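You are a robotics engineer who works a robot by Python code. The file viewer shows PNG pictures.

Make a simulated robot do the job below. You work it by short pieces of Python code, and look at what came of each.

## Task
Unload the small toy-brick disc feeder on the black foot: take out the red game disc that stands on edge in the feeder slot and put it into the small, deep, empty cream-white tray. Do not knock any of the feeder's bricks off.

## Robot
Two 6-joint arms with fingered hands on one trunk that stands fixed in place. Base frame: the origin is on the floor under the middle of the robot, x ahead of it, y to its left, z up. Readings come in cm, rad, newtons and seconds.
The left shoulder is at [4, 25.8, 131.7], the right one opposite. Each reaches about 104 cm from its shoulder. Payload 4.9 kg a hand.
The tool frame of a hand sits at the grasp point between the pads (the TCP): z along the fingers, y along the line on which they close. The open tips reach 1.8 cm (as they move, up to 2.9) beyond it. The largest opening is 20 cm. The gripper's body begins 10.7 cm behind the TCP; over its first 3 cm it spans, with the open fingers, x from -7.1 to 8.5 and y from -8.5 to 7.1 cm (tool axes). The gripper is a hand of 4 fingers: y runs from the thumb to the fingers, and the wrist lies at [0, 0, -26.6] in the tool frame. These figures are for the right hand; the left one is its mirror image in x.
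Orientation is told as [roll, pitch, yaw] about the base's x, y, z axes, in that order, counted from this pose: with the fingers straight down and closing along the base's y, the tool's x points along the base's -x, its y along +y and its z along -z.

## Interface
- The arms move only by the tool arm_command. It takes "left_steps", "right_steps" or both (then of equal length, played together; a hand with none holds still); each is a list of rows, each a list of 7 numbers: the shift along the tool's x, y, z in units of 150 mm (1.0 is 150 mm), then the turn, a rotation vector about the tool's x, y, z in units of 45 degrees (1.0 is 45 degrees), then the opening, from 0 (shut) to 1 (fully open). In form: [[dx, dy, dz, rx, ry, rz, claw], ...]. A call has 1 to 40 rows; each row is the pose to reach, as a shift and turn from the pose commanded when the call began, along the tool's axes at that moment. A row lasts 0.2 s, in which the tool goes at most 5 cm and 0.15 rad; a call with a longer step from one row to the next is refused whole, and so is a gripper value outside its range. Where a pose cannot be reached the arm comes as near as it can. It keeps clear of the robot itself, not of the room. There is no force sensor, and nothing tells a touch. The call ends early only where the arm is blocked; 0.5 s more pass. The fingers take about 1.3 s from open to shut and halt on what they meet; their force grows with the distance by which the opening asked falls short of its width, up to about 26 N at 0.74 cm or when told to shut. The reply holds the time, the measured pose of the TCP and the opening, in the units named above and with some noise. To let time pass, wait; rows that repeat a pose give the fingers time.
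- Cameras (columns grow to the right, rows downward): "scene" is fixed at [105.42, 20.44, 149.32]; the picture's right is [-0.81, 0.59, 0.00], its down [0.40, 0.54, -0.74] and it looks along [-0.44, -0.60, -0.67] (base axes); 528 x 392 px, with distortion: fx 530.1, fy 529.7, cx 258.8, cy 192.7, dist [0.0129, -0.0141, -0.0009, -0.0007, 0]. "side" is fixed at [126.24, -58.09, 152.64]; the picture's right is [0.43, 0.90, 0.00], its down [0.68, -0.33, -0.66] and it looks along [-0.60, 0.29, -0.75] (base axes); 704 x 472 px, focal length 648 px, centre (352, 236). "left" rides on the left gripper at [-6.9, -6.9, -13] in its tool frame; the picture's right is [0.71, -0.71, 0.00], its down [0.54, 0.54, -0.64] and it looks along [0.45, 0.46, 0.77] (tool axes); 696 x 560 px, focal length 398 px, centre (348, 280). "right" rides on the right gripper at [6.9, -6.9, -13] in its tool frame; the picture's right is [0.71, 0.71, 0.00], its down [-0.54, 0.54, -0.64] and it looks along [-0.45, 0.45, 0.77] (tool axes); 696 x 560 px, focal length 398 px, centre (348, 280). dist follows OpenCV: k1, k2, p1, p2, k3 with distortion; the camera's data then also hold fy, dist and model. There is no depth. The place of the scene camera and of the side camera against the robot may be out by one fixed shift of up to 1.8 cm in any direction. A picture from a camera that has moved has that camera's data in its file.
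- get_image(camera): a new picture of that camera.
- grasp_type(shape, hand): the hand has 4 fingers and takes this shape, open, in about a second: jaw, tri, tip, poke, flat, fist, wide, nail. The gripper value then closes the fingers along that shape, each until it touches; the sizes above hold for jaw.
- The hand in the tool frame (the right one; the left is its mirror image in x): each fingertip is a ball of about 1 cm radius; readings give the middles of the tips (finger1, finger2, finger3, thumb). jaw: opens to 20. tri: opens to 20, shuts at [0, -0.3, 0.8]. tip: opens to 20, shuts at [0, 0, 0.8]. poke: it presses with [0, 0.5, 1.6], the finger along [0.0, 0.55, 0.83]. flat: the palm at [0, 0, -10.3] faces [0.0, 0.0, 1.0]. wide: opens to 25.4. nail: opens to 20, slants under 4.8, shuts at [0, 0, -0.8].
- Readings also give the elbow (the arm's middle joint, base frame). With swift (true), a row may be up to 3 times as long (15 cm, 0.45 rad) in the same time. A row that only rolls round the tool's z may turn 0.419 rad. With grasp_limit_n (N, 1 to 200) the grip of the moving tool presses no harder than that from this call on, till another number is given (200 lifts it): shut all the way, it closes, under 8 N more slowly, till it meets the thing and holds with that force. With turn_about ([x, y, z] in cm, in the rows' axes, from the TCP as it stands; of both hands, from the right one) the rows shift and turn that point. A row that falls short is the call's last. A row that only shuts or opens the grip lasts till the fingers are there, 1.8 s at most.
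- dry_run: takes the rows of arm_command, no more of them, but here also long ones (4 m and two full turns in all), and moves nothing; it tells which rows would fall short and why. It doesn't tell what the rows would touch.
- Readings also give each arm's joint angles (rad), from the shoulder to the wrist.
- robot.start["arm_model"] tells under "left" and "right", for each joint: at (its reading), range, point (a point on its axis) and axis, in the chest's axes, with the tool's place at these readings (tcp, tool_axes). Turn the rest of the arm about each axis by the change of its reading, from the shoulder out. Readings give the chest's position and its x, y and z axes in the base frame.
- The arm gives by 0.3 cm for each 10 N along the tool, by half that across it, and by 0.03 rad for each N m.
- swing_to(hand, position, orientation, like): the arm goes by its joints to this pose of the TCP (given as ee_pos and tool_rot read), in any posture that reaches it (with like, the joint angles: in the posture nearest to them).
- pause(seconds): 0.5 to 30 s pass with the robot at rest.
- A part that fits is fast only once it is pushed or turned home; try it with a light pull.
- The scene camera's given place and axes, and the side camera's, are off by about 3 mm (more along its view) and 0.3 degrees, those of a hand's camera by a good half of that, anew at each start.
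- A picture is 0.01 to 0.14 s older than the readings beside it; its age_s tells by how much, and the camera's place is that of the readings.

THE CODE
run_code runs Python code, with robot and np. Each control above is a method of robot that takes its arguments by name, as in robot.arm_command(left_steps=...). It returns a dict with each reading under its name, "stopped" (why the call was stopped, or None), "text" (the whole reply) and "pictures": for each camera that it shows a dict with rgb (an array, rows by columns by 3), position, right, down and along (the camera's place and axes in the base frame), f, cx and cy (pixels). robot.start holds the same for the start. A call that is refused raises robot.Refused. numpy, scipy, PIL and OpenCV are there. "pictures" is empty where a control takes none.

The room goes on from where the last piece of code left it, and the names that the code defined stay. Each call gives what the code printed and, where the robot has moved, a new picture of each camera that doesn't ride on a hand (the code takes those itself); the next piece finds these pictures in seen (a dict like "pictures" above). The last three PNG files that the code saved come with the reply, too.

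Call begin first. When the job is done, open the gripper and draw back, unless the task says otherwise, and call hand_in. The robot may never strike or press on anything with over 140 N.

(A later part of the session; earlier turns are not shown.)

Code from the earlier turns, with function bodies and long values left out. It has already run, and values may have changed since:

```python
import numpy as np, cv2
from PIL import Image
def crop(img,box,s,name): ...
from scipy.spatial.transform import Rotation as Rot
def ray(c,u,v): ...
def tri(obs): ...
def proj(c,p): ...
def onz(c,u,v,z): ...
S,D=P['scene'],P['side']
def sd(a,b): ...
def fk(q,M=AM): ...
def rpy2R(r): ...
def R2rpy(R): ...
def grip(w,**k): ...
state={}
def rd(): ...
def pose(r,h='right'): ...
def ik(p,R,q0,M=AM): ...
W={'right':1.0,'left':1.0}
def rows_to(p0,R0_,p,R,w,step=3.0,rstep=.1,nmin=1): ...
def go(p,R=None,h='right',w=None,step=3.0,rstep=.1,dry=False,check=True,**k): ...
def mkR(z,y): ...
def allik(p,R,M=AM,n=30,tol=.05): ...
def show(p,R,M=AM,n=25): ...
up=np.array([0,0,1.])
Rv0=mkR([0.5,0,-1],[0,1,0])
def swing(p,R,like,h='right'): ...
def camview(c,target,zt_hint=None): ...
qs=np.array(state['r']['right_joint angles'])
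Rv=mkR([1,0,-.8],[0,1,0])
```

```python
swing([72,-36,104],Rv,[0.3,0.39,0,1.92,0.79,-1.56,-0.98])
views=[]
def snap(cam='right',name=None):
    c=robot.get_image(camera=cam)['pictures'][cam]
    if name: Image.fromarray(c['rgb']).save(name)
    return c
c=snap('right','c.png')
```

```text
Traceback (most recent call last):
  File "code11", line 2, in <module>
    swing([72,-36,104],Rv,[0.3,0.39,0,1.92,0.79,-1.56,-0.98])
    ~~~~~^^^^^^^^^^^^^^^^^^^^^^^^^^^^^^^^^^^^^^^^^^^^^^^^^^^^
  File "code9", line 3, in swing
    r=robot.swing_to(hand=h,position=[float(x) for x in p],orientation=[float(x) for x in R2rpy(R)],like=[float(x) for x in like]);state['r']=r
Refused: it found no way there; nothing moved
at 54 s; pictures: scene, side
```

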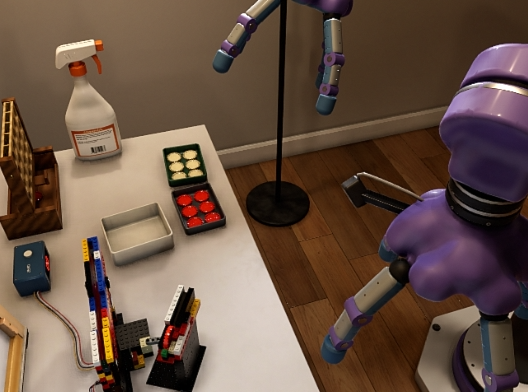

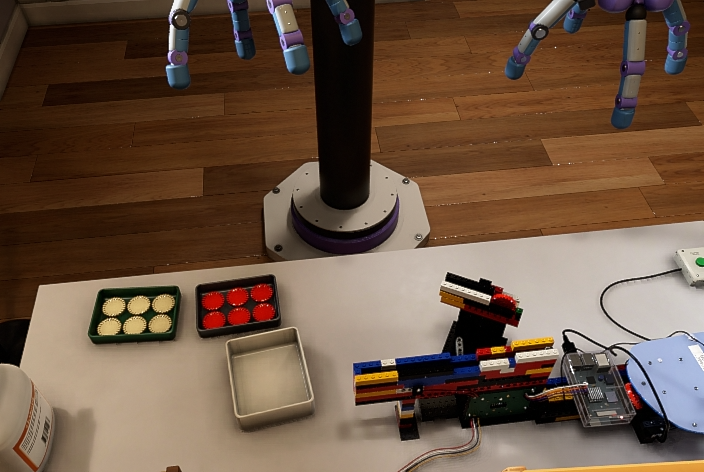

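```python
def snap(cam='right',name=None):
    c=robot.get_image(camera=cam)['pictures'][cam]
    if name: Image.fromarray(c['rgb']).save(name)
    return c
def dry(p,R,h='right'):
    p0,Rc=pose(state['r'],h)
    rows=rows_to(p0,Rc,p,R,W[h],100,10)
    return robot.dry_run(**{h+'_steps':rows})['text'].split('\n')[0]
for q in [[0.3,0.39,0,1.92,0.79,-1.56,-0.98],[0.5,0.3,0,1.6,0.79,-1.3,-0.98],[0.5,0.6,0,1.6,1.2,-1.3,-0.98],[0.3,0.9,0,1.7,1.5,-1.3,-0.6],[0.1,1.2,0,1.8,1.8,-1.2,-0.6],[0.6,0.1,0,1.2,0.79,-1.2,-0.98]]:
    p,R,pts=fk(q);print(q,p,R[:,2],dry(p,R))
```

```text
[0.3, 0.39, 0, 1.92, 0.79, -1.56, -0.98] [ 71.86 -36.06 103.62] [ 0.78 -0.   -0.63] right hand would fall short: row 1 (row 1: joint 2 at its end (1 is at the shoulder); short by 10.9 cm and 0.349 rad; another posture of the arm reaches the last pose)
[0.5, 0.3, 0, 1.6, 0.79, -1.3, -0.98] [ 82.09 -34.35 105.01] [ 0.83  0.12 -0.54] right hand would fall short: row 1 (row 1: joint 2 at its end (1 is at the shoulder); short by 20.6 cm and 0.524 rad; another posture of the arm reaches the last pose)
[0.5, 0.6, 0, 1.6, 1.2, -1.3, -0.98] [ 79.29 -42.31 109.8 ] [ 0.82  0.22 -0.53] right hand would fall short: row 1 (row 1: the arm can't take that pose from this posture; short by 8.4 cm and 0.262 rad; another posture of the arm reaches the last pose)
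[0.3, 0.9, 0, 1.7, 1.5, -1.3, -0.6] [ 70.82 -46.73 106.22] [ 0.72  0.26 -0.65] right hand would fall short: row 1 (row 1: joint 4 at its end (1 is at the shoulder); short by 2.8 cm and 0.14 rad; another posture of the arm reaches the last pose)
[0.1, 1.2, 0, 1.8, 1.8, -1.2, -0.6] [ 63.7  -46.09 105.43] [ 0.6   0.34 -0.72] every row is in reach
[0.6, 0.1, 0, 1.2, 0.79, -1.2, -0.98] [ 85.73 -23.64  91.46] [ 0.7   0.29 -0.65] right hand would fall short: row 1 (row 1: joint 2 at its end (1 is at the shoulder); short by 33.2 cm and 0.611 rad; another posture of the arm reaches the last pose)
at 54 s; pictures: scene, side
```

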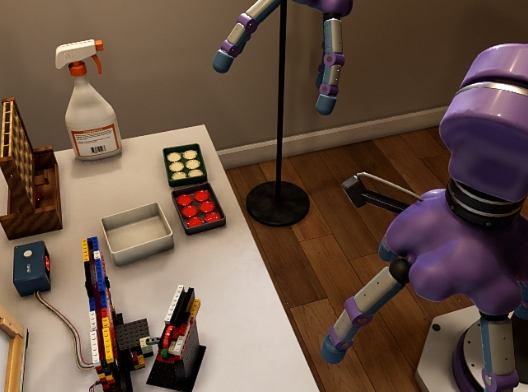

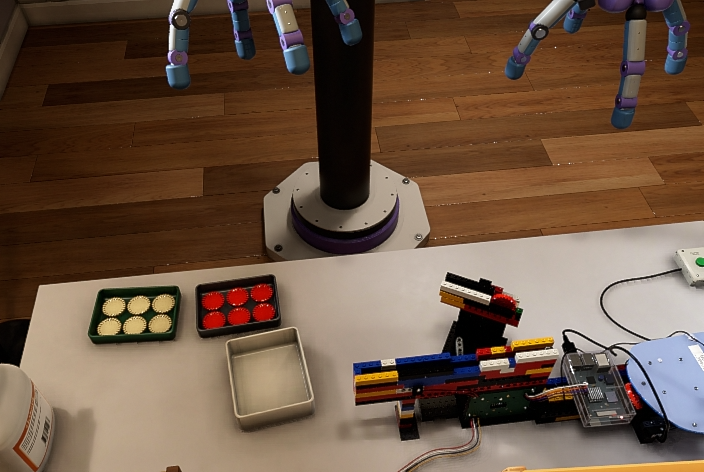

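```python
def swq(q,h='right'):
    p,R,_=fk(q,robot.start['arm_model'][h]);print('to',p,R[:,2])
    try: swing(p,R,q,h);return True
    except robot.Refused as e: print('refused',e);return False
for q in [[-0.15,1.9,0,1.95,1.8,-0.8,-0.65],[0.15,1.1,0,1.9,1.5,-1.2,-0.7],[0.4,0.45,0,1.8,0.85,-1.5,-0.98]]:
    if not swq(q):break
```

```text
to [ 62.17 -48.02 112.54] [ 0.6   0.08 -0.8 ]
right [62.06, -48.1, 112.4] [-0.152, 1.906, 0.0, 1.948, 1.812, -0.798, -0.654] None
to [ 66.22 -44.35 107.86] [ 0.71  0.23 -0.67]
right [66.26, -44.35, 107.69] [-0.429, 2.044, 0.0, 1.901, 1.758, -0.204, -0.782] None
to [ 75.5  -39.35 106.06] [ 0.79  0.01 -0.61]
refused it found no way there; nothing moved
at 59 s; pictures: scene, side
```

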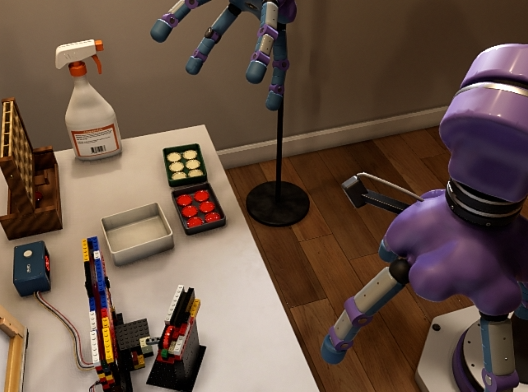

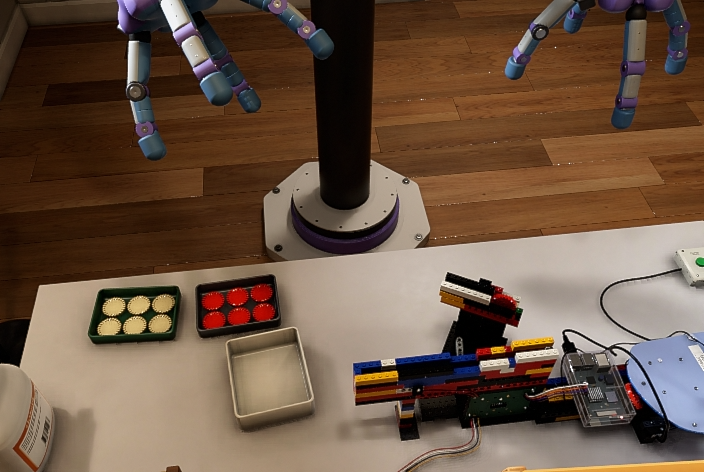

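```python
for q in [[-0.1,1.7,0,1.95,1.75,-0.8,-0.65],[-0.05,1.58,0,1.95,1.75,-0.85,-0.65],[0.0,1.4,0,1.95,1.7,-0.9,-0.65]]:
    if not swq(q):break
```

```text
to [ 62.96 -46.32 111.36] [ 0.65  0.18 -0.73]
right [63.05, -46.3, 111.34] [-0.112, 1.721, 0.0, 1.948, 1.758, -0.778, -0.653] None
to [ 63.17 -44.99 111.17] [ 0.67  0.24 -0.7 ]
right [63.15, -45.02, 111.13] [-0.068, 1.609, 0.0, 1.95, 1.759, -0.82, -0.656] None
to [ 63.86 -42.82 110.04] [ 0.69  0.31 -0.65]
right [63.86, -42.96, 110.05] [-0.009, 1.412, 0.0, 1.953, 1.695, -0.885, -0.646] None
at 63 s; pictures: scene, side
```

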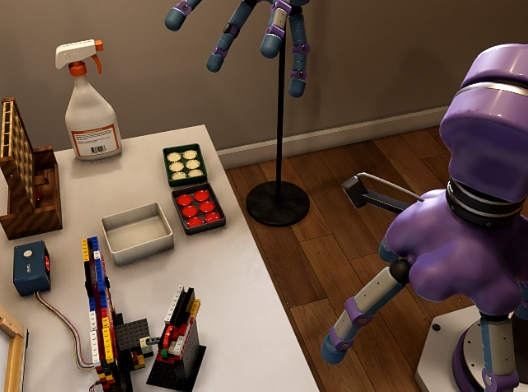

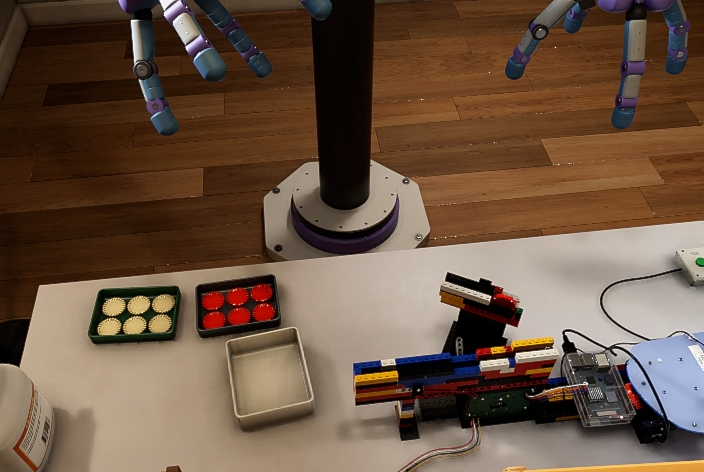

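```python
for q in [[0.1,1.15,0,1.95,1.5,-1.1,-0.7],[0.25,0.8,0,1.9,1.2,-1.3,-0.8]]:
    if not swq(q):break
go([74,-34,104],Rv,dry=True)
```

```text
to [ 65.5  -42.28 108.42] [ 0.72  0.26 -0.64]
right [65.5, -42.26, 108.24] [0.098, 1.155, 0.0, 1.951, 1.501, -1.094, -0.702] None
to [ 70.44 -41.31 107.77] [ 0.79  0.16 -0.59]
right [70.42, -41.32, 107.79] [0.25, 0.803, 0.0, 1.899, 1.204, -1.299, -0.799] None
every row is in reach
right fingertips at the last pose, as now bent (base frame): [[67.8, -34.1, 94.9], [74.6, -23.1, 103.4], [81.5, -34.0, 112.0], [74.6, -45.0, 103.5]]
at 66 s; pictures: scene, side
```

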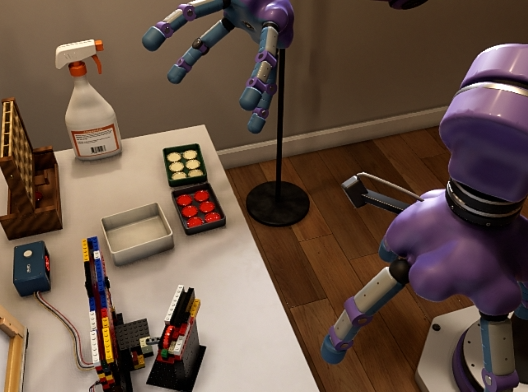

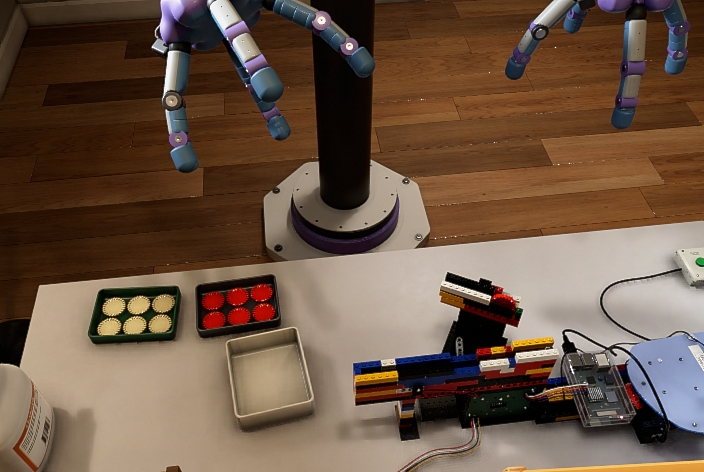

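```python
def GR(t,yaw,roll=225):
    aa=np.array([np.cos(np.radians(yaw)),np.sin(np.radians(yaw)),0]);z=aa*np.sin(np.radians(t))-up*np.cos(np.radians(t))
    return mkR(z,np.cross(up,aa))@Rot.from_euler('z',roll,degrees=True).as_matrix()
go([76,-34,105],GR(52,10,0))
go([76,-34,105],GR(52,10,110),rstep=.14)
go([76,-34,105],GR(52,10,225),rstep=.14)
go([88,-23,101],GR(52,25),dry=True)
```

```text
right [ 76.08 -34.04 104.82] err [ 0.08 -0.04 -0.18] rot 0.006 w 19.96 q [0.417, 0.372, 0.0, 1.773, 0.923, -1.513, -1.206] None
right [ 76.04 -33.95 105.1 ] err [0.04 0.05 0.1 ] rot 0.006 w 19.96 q [0.412, 0.377, 0.0, 1.78, 0.93, -1.504, 0.719] None
right [ 75.9  -34.03 105.09] err [-0.1  -0.03  0.09] rot 0.008 w 19.96 q [0.414, 0.375, 0.0, 1.78, 0.93, -1.515, 2.723] None
every row is in reach
right fingertips at the last pose, as now bent (base frame): [[96.2, -27.8, 106.6], [87.5, -31.7, 94.4], [81.0, -17.7, 94.3], [89.7, -13.7, 106.6]]
at 74 s; pictures: scene, side
```

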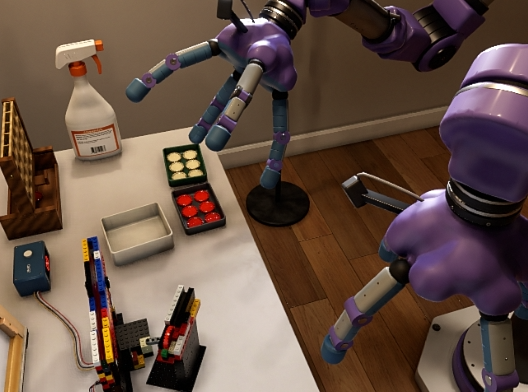

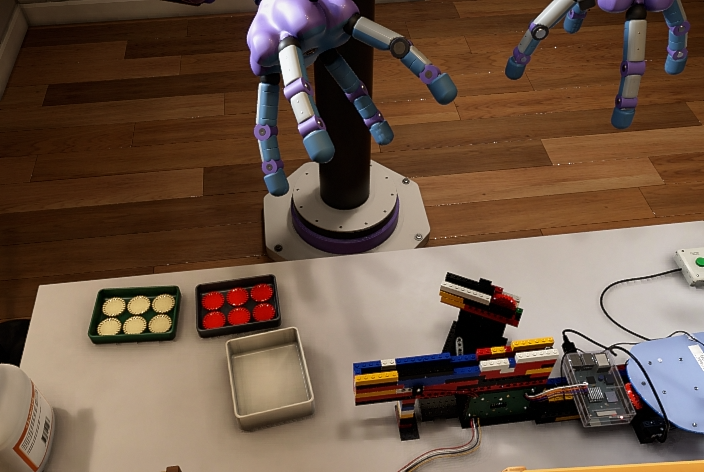

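```python
go([88,-23,101],GR(52,25));rd()
V1=snap('right','c.png')
def zoom(c,p,half,s,name):
    u,v=proj(c,p);x0,y0=int(u-half),int(v-half);crop(c['rgb'],(x0,y0,x0+2*half,y0+2*half),s,name);print(name,'origin',x0,y0,'scale',s);return x0,y0,s
zoom(V1,[90,-21,85],90,6,'a.png')
```

```text
right [ 88.02 -22.93 100.88] err [ 0.02  0.07 -0.12] rot 0.001 w 19.96 q [0.717, 0.11, 0.0, 1.223, 0.873, -1.33, 2.241] None
a.png origin 247 189 scale 6
at 77 s; pictures: scene, side, c.png, a.png
```

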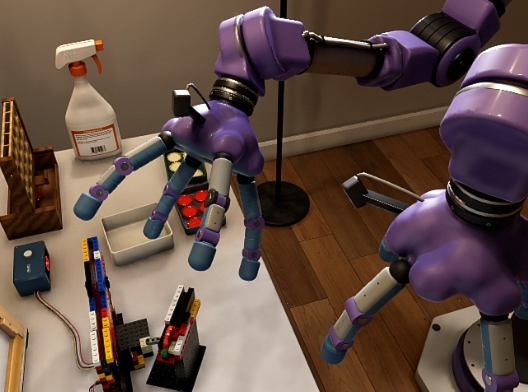

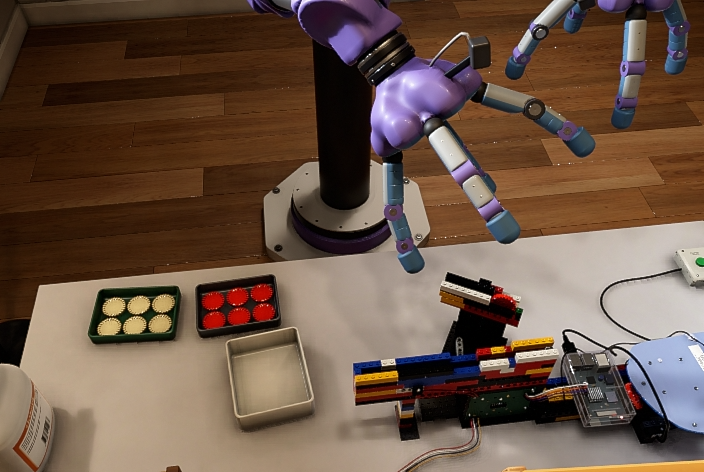

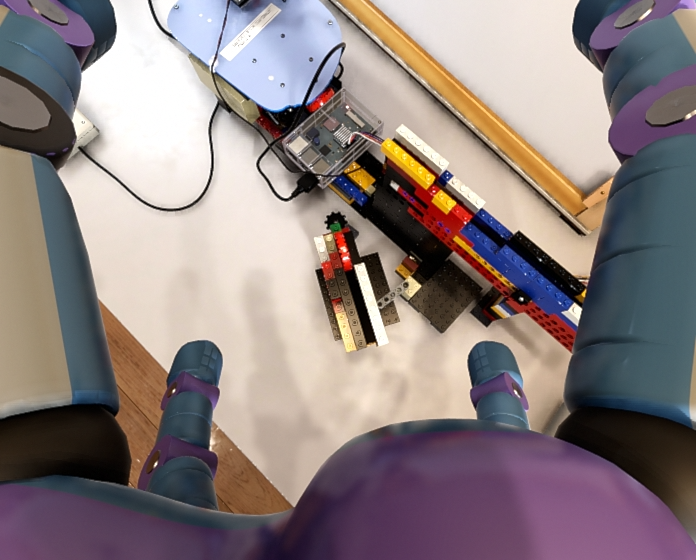

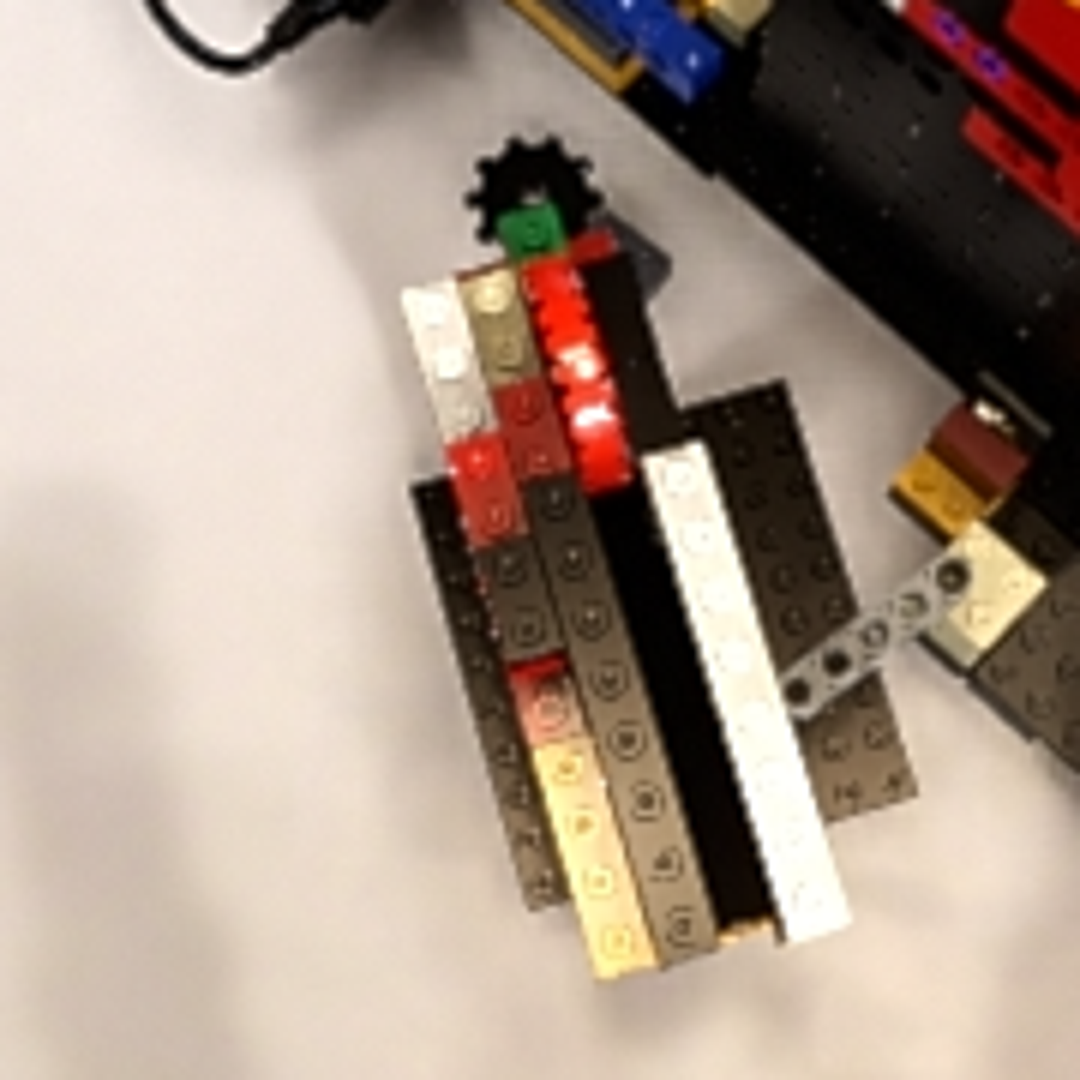

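```python
go([86,-21,100],GR(55,5,135),dry=True)
R_=GR(55,5,135);print(np.array([86,-21,100])+R_@[6.9,-6.9,-13],R_@[-.45,.45,.77])
R_=GR(55,35,315);print(np.array([86,-21,100])+R_@[6.9,-6.9,-13],R_@[-.45,.45,.77])
def viewpose(R,target,dist,off=(0,0)):
    al=R@np.array([-.4525,.4525,.768]);rt=R@np.array([.7071,.7071,0]);dn=np.cross(al,rt)
    d=al+off[0]*rt+off[1]*dn;d/=np.linalg.norm(d)
    cam=np.array(target)-d*dist
    p=cam-R@[6.9,-6.9,-13]
    tips=[p+R@np.array(t) for t in [[11,0,.8],[0,11,.8],[-11,0,.8],[0,-11,.8]]]
    print('cam',cam,'tcp',p,'wristdist',np.linalg.norm(p-26.6*R[:,2]-[4,-25.8,131.7]),'tips',tips)
    return p
for t,y,ro in [(55,5,135),(55,0,160),(55,20,135),(55,35,315),(55,35,290)]:
    print(t,y,ro);p=viewpose(GR(t,y,ro),[91,-20,85],30,(0,0));print('  ',dry(p,GR(t,y,ro)))
```

```text
every row is in reach
right fingertips at the last pose, as now bent (base frame): [[90.4, -12.9, 106.0], [91.7, -28.3, 105.9], [82.9, -29.1, 93.2], [81.5, -13.6, 93.2]]
[ 74.54 -12.21 107.46] [ 0.68 -0.58 -0.44]
[ 82.87 -35.1  107.46] [ 0.15  0.88 -0.44]
55 5 135
cam [70.52 -2.51 98.22] tcp [ 81.98 -11.31  90.76] wristdist 63.1227059119603 tips [array([86.4 , -3.11, 96.68]), array([ 87.75, -18.61,  96.68]), array([ 78.86, -19.39,  83.93]), array([77.51, -3.89, 83.93])]
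   right hand would fall short: row 1 (row 1: the arm would meet the robot's body; short by 2.8 cm and 0.227 rad; no clear posture reaches the last pose from here; it does with the tool turned by [0.087, 0.192, 0.157] rad about the base axes)
55 0 160
cam [ 76.78  -2.59 104.87] tcp [ 85.06 -11.44  94.03] wristdist 64.97187538714745 tips [array([ 91.64,  -7.68, 102.04]), array([ 87.87, -21.78,  96.66]), array([ 79.79, -15.2 ,  85.11]), array([83.56, -1.1 , 90.49])]
   right hand would fall short: row 1 (row 1: the arm would meet the robot's body; short by 2.0 cm and 0.14 rad; no clear posture reaches the last pose from here; it does with the tool turned by [0.14, 0.087, 0.209] rad about the base axes)
55 20 135
cam [66.69 -8.41 98.22] tcp [ 80.04 -13.94  90.76] wristdist 61.36581354505922 tips [array([82.18, -4.88, 96.68]), array([ 87.5 , -19.5 ,  96.68]), array([ 79.12, -22.55,  83.93]), array([73.8 , -7.93, 83.93])]
   every row is in reach
55 35 315
cam [ 86.55 -46.56  98.22] tcp [ 89.68 -32.46  90.76] wristdist 75.01305633216818 tips [array([ 91.02, -41.01,  83.93]), array([ 82.1 , -28.27,  83.93]), array([ 89.41, -23.15,  96.68]), array([ 98.33, -35.9 ,  96.68])]
   right hand would fall short: row 1 (row 1: joint 6 at its end (1 is at the shoulder); short by 1.7 cm and 0.192 rad; another posture of the arm reaches the last pose)
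55 35 290
cam [ 89.33 -42.42 104.87] tcp [ 91.04 -30.42  94.03] wristdist 74.72088929582046 tips [array([ 95.74, -39.75,  90.49]), array([ 84.57, -30.36,  85.11]), array([ 87.42, -20.34,  96.66]), array([ 98.6 , -29.73, 102.04])]
   every row is in reach
at 77 s; pictures: scene, side
```

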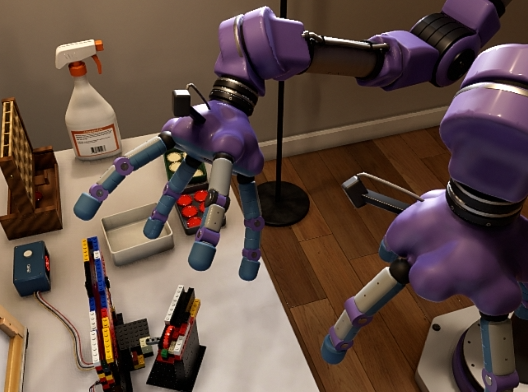

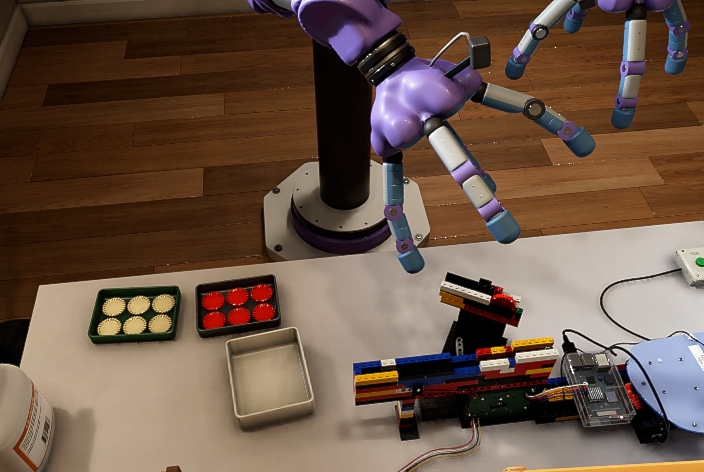

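```python
pl,Rl=pose(state['r'],'left')
for rv in [[0,-.6,0],[0.2,-.7,0],[0.2,-.8,0.2]]:
  for p in [[70,28,108],[66,30,106]]:
    R_=Rot.from_rotvec(rv).as_matrix()@Rl
    print(rv,p);go(p,R_,h='left',dry=True)
```

```text
[0, -0.6, 0] [70, 28, 108]
every row is in reach
left fingertips at the last pose, as now bent (base frame): [[78.9, 23.7, 113.2], [74.0, 38.1, 109.9], [62.1, 32.2, 101.7], [67.0, 17.8, 105.0]]
[0, -0.6, 0] [66, 30, 106]
left hand would fall short: row 2, 3 (row 2: the arm would meet the robot's body; short by 2.2 cm and 0.052 rad; another posture of the arm reaches the last pose)
left fingertips at the last pose, as now bent (base frame): [[74.9, 25.7, 111.2], [70.0, 40.1, 107.9], [58.1, 34.2, 99.7], [63.0, 19.8, 103.0]]
[0.2, -0.7, 0] [70, 28, 108]
left hand would fall short: row 1, 2, 3, 4, 5, 6, 7, 8, 9 (row 1: the arm would meet the robot's body; short by 1.5 cm and 0.052 rad; another posture of the arm reaches the last pose)
left fingertips at the last pose, as now bent (base frame): [[78.6, 23.2, 113.2], [73.1, 37.7, 112.1], [62.5, 33.0, 101.8], [68.0, 18.4, 102.9]]
[0.2, -0.7, 0] [66, 30, 106]
left hand would fall short: row 1, 2, 3, 4, 5, 6, 7, 8, 9 (row 1: the arm would meet the robot's body; short by 2.0 cm and 0.052 rad; another posture of the arm reaches the last pose)
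left fingertips at the last pose, as now bent (base frame): [[74.6, 25.2, 111.2], [69.1, 39.7, 110.1], [58.5, 35.0, 99.8], [64.0, 20.4, 100.9]]
[0.2, -0.8, 0.2] [70, 28, 108]
left hand would fall short: row 1, 2, 3, 4, 5, 6, 7, 8, 9 (row 1: the arm would meet the robot's body; short by 1.8 cm and 0.07 rad; another posture of the arm reaches the last pose)
left fingertips at the last pose, as now bent (base frame): [[78.6, 25.1, 114.5], [70.9, 38.3, 111.7], [62.6, 31.2, 100.6], [70.3, 18.0, 103.4]]
[0.2, -0.8, 0.2] [66, 30, 106]
left hand would fall short: row 1, 2, 3, 4, 5, 6, 7, 8, 9 (row 1: the arm would meet the robot's body; short by 2.2 cm and 0.07 rad; another posture of the arm reaches the last pose)
left fingertips at the last pose, as now bent (base frame): [[74.6, 27.1, 112.5], [66.9, 40.3, 109.7], [58.6, 33.2, 98.6], [66.3, 20.0, 101.4]]
at 77 s; pictures: scene, side
```

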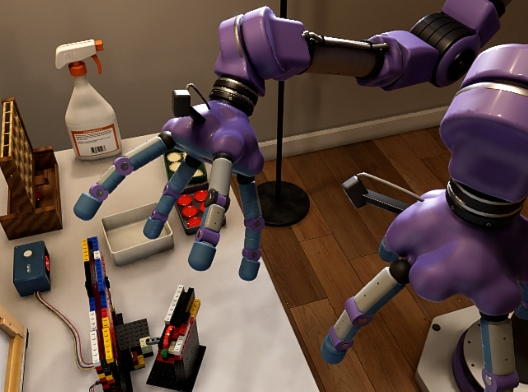

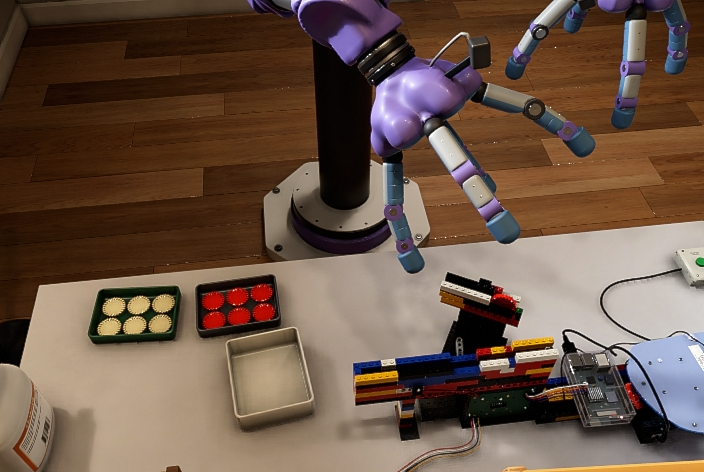

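```python
go([70,28,108],Rot.from_rotvec([0,-.6,0]).as_matrix()@Rl,h='left')
go([85,-12,101],GR(55,0,150))
p=viewpose(GR(55,0,140),[91,-20,85],27,(0,0.0))
print(dry(p,GR(55,0,140)))
go([85,-11,95],GR(55,0,145));rd()
V2=snap('right','c.png');zoom(V2,[90,-21,84.5],90,6,'a.png')
```

```text
left [ 69.94  27.89 108.09] err [-0.06 -0.11  0.09] rot 0.003 w 20.01 q [0.562, 0.072, 0.0, 1.871, 0.93, -2.321, 2.049] None
right [ 85.39 -13.54 100.97] err [ 0.39 -1.54 -0.03] rot 0.143 w 19.96 q [0.583, -0.244, 0.0, 1.412, 0.129, -1.26, 1.555] None
cam [74.87 -2.78 98.13] tcp [ 85.03 -12.5   89.98] wristdist 66.23483770578613 tips [array([90.52, -5.43, 96.42]), array([ 89.74, -20.93,  95.31]), array([ 80.86, -19.57,  82.62]), array([81.63, -4.08, 83.73])]
right hand would fall short: row 1 (row 1: the arm would meet the robot's body; short by 10.9 cm and 0.314 rad; no clear posture reaches the last pose from here; it does with the tool turned by [0.122, 0.175, 0.157] rad about the base axes)
right [ 85.4  -13.54 100.97] err [ 0.4  -2.54  5.97] rot 0.229 w 19.96 q [0.583, -0.244, 0.0, 1.412, 0.129, -1.26, 1.557] None
a.png origin 180 182 scale 6
at 83 s; pictures: scene, side, c.png, a.png
```

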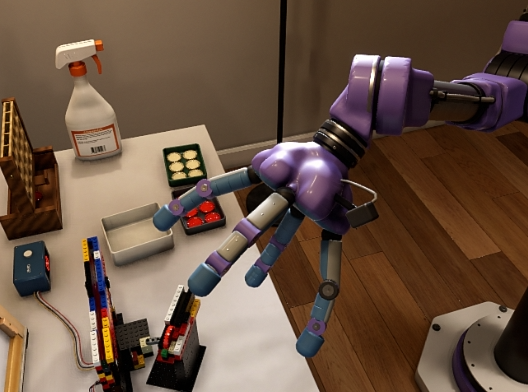

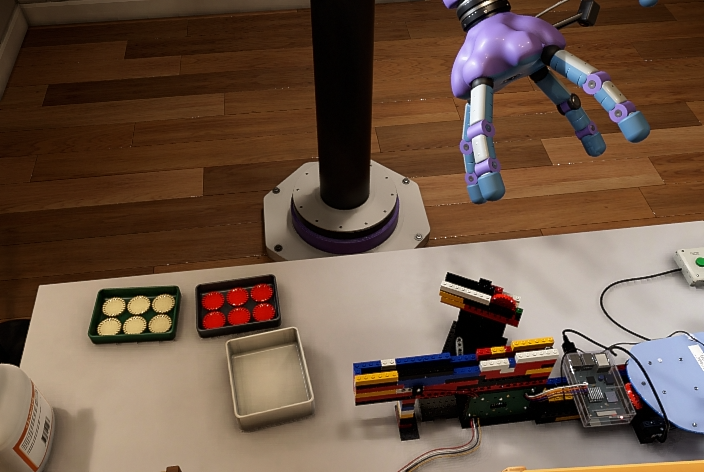

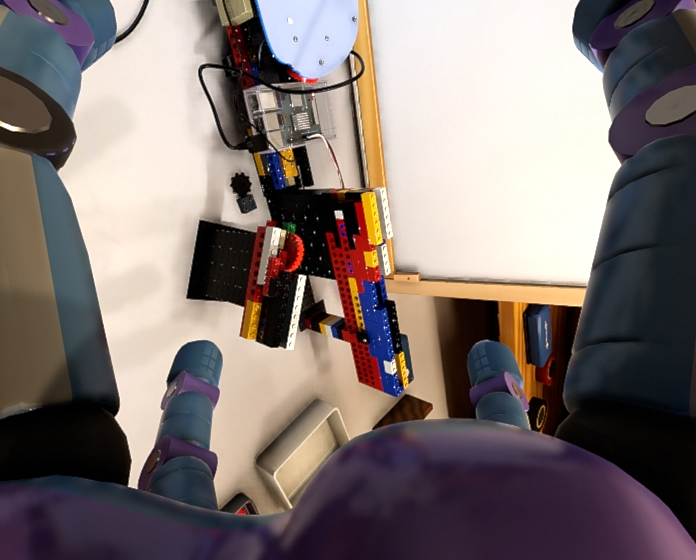

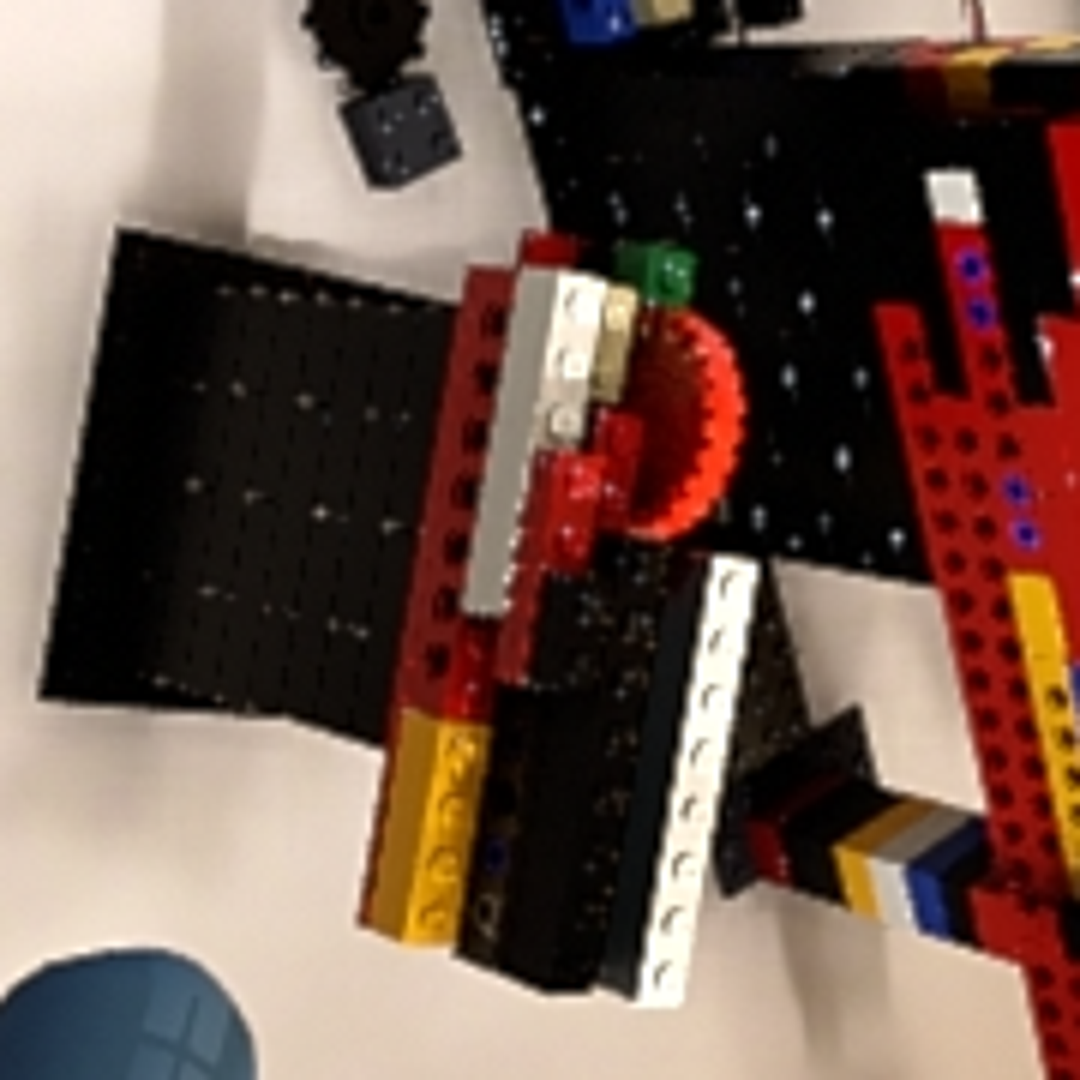

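```python
def v1(x,y):return (V1,247+x/6,189+y/6)
def v2(x,y):return (V2,180+x/6,182+y/6)
pts={'green':((533,232),(680,272)),'wlo':((682,476),(735,577)),'whi':((806,897),(664,975)),
'sw1':((438,308),(580,300)),'sw2':((451,360),(572,360)),'sw3':((466,413),(564,420)),
'tan1':((493,295),(620,312)),'tan2':((508,350),(612,370)),'ri1':((524,405),(622,433)),'ro1':((481,460),(585,478)),
'y1':((567,768),(462,750)),'y4':((616,940),(432,918))}
T={}
for k,(p1,p2) in pts.items():
    T[k],e=tri([v1(*p1),v2(*p2)]);print(k,T[k],e)
d=T['wlo']-T['whi'];print(d,np.linalg.norm(d),np.degrees(np.arctan2(d[1],d[0])))
d=T['sw1']-T['y4'];print(d,np.linalg.norm(d),np.degrees(np.arctan2(d[1],d[0])))
a=np.array([d[0],d[1],0]);a/=np.linalg.norm(a);n_=np.cross(up,a);F=np.column_stack([a,n_,up])
for k in T:print(k,(T[k]-T['green'])@F)
```

```text
green [ 93.87 -19.05  85.12] [0.03, 0.03]
wlo [ 91.28 -22.45  86.4 ] [0.01, 0.01]
whi [ 86.92 -26.12  86.47] [0.05, 0.05]
sw1 [ 92.32 -18.33  85.04] [0.06, 0.06]
sw2 [ 91.67 -18.84  85.16] [0.08, 0.08]
sw3 [ 91.04 -19.37  85.24] [0.1, 0.1]
tan1 [ 92.82 -18.93  84.96] [0.07, 0.07]
tan2 [ 92.18 -19.46  85.02] [0.06, 0.06]
ri1 [ 91.49 -20.04  85.47] [0.02, 0.02]
ro1 [ 90.46 -19.91  85.85] [0.04, 0.04]
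y1 [ 87.38 -22.56  84.15] [0.05, 0.05]
y4 [ 85.55 -24.13  84.13] [0.05, 0.05]
[ 4.36  3.67 -0.07] 5.694848486988809 40.06915578206116
[6.76 5.81 0.91] 8.96016788523699 40.65139563091031
green [0. 0. 0.]
wlo [-4.18 -0.89  1.28]
whi [-9.88 -0.83  1.35]
sw1 [-0.71  1.56 -0.08]
sw2 [-1.53  1.6   0.04]
sw3 [-2.35  1.6   0.11]
tan1 [-0.72  0.78 -0.16]
tan2 [-1.55  0.8  -0.1 ]
ri1 [-2.45  0.8   0.35]
ro1 [-3.15  1.57  0.72]
y1 [-7.21  1.57 -0.97]
y4 [-9.62  1.56 -0.99]
at 83 s; pictures: none, as the robot has not moved
```

```python
def sgo(p,R=None,h='right',**k):
    p0,Rc=pose(state['r'],h)
    if R is None:R=Rc
    rows=rows_to(p0,Rc,p,R,W[h],k.get('step',3.0),k.get('rstep',.1))
    t=robot.dry_run(**{h+'_steps':rows})['text']
    if not t.startswith('every row'):
        print('NOT MOVED:',t);raise RuntimeError('unreachable')
    return go(p,R,h,**k)
sgo([87,-17,99],GR(58,18,140))
for p,g in [([87,-15,94],(60,18,135)),([88,-15,93],(62,18,135)),([88,-15,93],(65,22,125))]:
    R_=GR(*g);p=np.array(p);cam=p+R_@[6.9,-6.9,-13]
    print(dry(p,R_));print(' cam',cam,(cam-T['green'])@F,'tips',[(p+R_@np.array(t)-T['green'])@F for t in [[11,0,.8],[0,11,.8],[-11,0,.8],[0,-11,.8]]])
    c=dict(position=cam,along=R_@[-.4525,.4525,.768],right=R_@[.7071,.7071,0],f=397.5,cx=348,cy=280);c['down']=np.cross(c['along'],c['right']);print(proj(c,[92.3,-20.4,85.5]))
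```

```text
right [ 87.07 -16.96  99.17] err [0.07 0.04 0.17] rot 0.007 w 19.96 q [0.581, -0.042, 0.0, 1.347, 0.581, -1.127, 0.827] None
every row is in reach
 cam [ 73.28  -9.2  100.5 ] [-9.21 20.89 15.38] tips [array([ 4.65, 12.97, 15.21]), array([-1.34, -1.39, 15.21]), array([-8.52,  1.61,  1.74]), array([-2.53, 15.96,  1.74])]
[261.47 276.78]
every row is in reach
 cam [74.07 -9.27 99.1 ] [-8.65 20.33 13.98] tips [array([ 5.2 , 12.4 , 14.37]), array([-0.79, -1.96, 14.37]), array([-7.53,  0.86,  0.64]), array([-1.54, 15.21,  0.64])]
[259.76 288.34]
every row is in reach
 cam [ 72.81 -10.77  96.96] [-10.58  20.    11.84] tips [array([ 4.28, 14.35, 13.26]), array([ 0.46, -0.53, 15.71]), array([-6.54, -1.02,  1.82]), array([-2.72, 13.87, -0.63])]
[229.35 283.66]
at 84 s; pictures: scene, side
```

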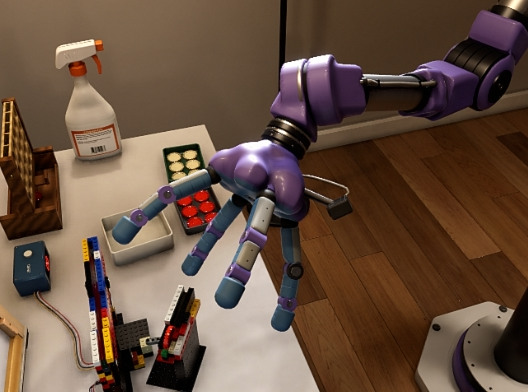

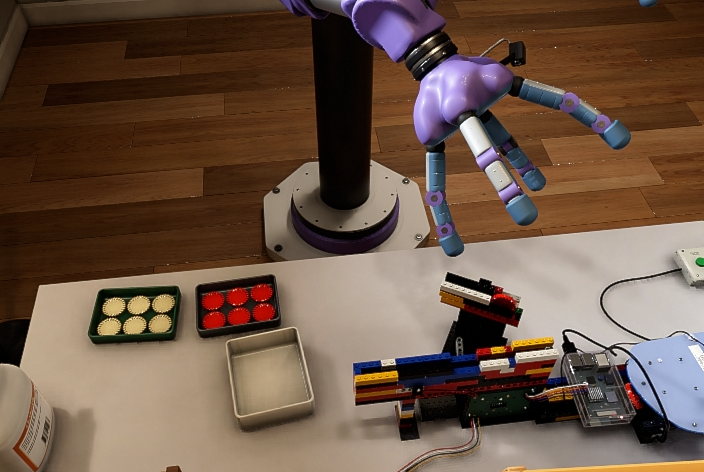

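```python
G0=T['green'].copy()
def tipsF(p,R_,d=11):return [((p+R_@np.array(t)-G0)@F).round(1).tolist() for t in [[d,0,.8],[0,d,.8],[-d,0,.8],[0,-d,.8]]]
for p,g in [([89,-14,91],(65,18,130)),([90,-13,90],(68,18,130)),([91,-14,90],(68,14,130)),([91,-14,89],(70,14,125))]:
    R_=GR(*g);p=np.array(p);cam=p+R_@[6.9,-6.9,-13]
    print(dry(p,R_));print(' cam',cam,(cam-T['green'])@F,'tips',tipsF(p,R_,7))
    c=dict(position=cam,along=R_@[-.4525,.4525,.768],right=R_@[.7071,.7071,0],f=397.5,cx=348,cy=280);c['down']=np.cross(c['along'],c['right']);print(proj(c,[92.3,-20.4,85.5]))
```

```text
every row is in reach
 cam [74.45 -8.51 95.72] [-7.87 20.66 10.6 ] tips [[4.1, 10.9, 9.6], [0.6, 1.7, 10.4], [-3.6, 2.5, 1.5], [-0.1, 11.8, 0.7]]
[260.31 317.01]
every row is in reach
 cam [75.23 -7.58 94.08] [-6.67 20.85  8.96] tips [[5.3, 11.1, 8.8], [1.8, 1.9, 9.6], [-1.9, 2.5, 0.4], [1.6, 11.8, -0.4]]
[260.65 348.2 ]
every row is in reach
 cam [76.64 -7.56 94.08] [-5.58 19.94  8.96] tips [[5.7, 9.4, 8.8], [1.6, 0.5, 9.6], [-2.1, 1.3, 0.4], [2.0, 10.3, -0.4]]
[257.57 335.62]
every row is in reach
 cam [76.26 -7.77 91.85] [-6.01 20.03  6.73] tips [[5.6, 9.9, 7.4], [1.7, 0.9, 9.0], [-2.0, 0.9, -0.2], [1.8, 9.8, -1.8]]
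[262.09 338.91]
at 84 s; pictures: scene, side
```

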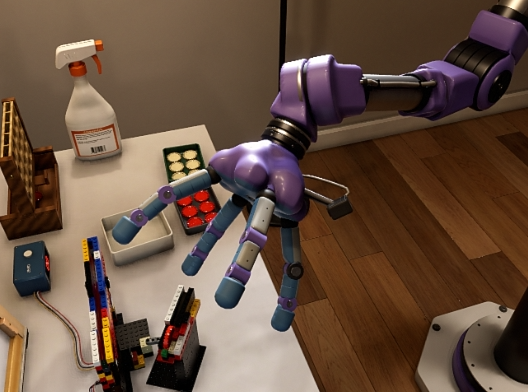

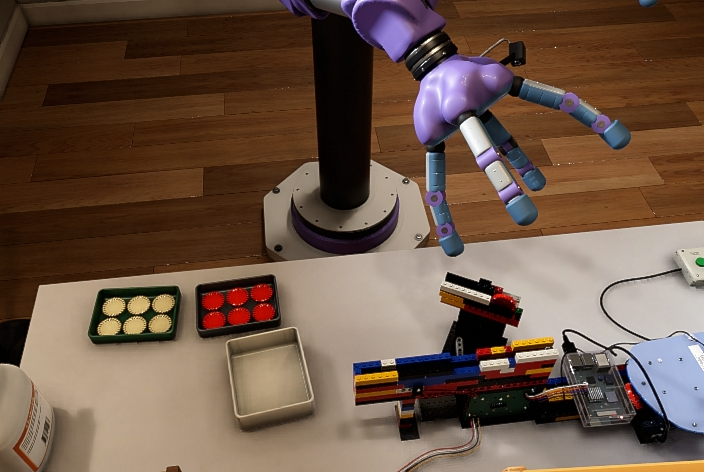

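```python
sgo([87.5,-9.5,98],GR(68,20,130),w=0.6)
sgo([87.5,-9.5,91],GR(68,20,130));rd()
def avg(cam='right',n=4):
    cs=[snap(cam) for i in range(n)];c=dict(cs[0]);c['rgb']=np.mean([x['rgb'] for x in cs],0).round().astype(np.uint8)
    for k in ['position','right','down','along']:c[k]=np.mean([x[k] for x in cs],0)
    return c
V3=avg();z3=zoom(V3,[92,-20.6,85],55,9,'a.png')
sgo([87.5,-9.5,98],GR(68,20,130))
sgo([90,-21,98],GR(50,36,225),rstep=.14)
sgo([92,-20.7,93],GR(50,36,225));rd()
V4=avg();z4=zoom(V4,[92,-20.6,85],55,9,'b.png');Image.fromarray(np.hstack([V3['rgb'],V4['rgb']])).save('c.png')
```

```text
right [87.45 -9.48 97.82] err [-0.05  0.02 -0.18] rot 0.003 w 14.5 q [0.513, -0.157, 0.0, 1.304, 0.517, -0.817, 0.445] None
right [87.47 -9.36 91.1 ] err [-0.03  0.14  0.1 ] rot 0.01 w 11.89 q [0.497, -0.14, 0.0, 1.155, 0.593, -0.641, 0.271] None
a.png origin 193 322 scale 9
right [87.41 -9.53 97.87] err [-0.09 -0.03 -0.13] rot 0.008 w 11.9 q [0.517, -0.152, 0.0, 1.302, 0.536, -0.82, 0.438] None
right [ 90.05 -20.99  98.16] err [0.05 0.01 0.16] rot 0.008 w 11.9 q [0.852, 0.11, 0.0, 0.937, 1.014, -1.318, 1.963] None
right [ 91.99 -20.72  93.09] err [-0.01 -0.02  0.09] rot 0.004 w 11.9 q [0.937, 0.098, 0.0, 0.66, 1.014, -1.138, 1.756] None
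b.png origin 288 233 scale 9
at 92 s; pictures: scene, side, a.png, b.png, c.png
```

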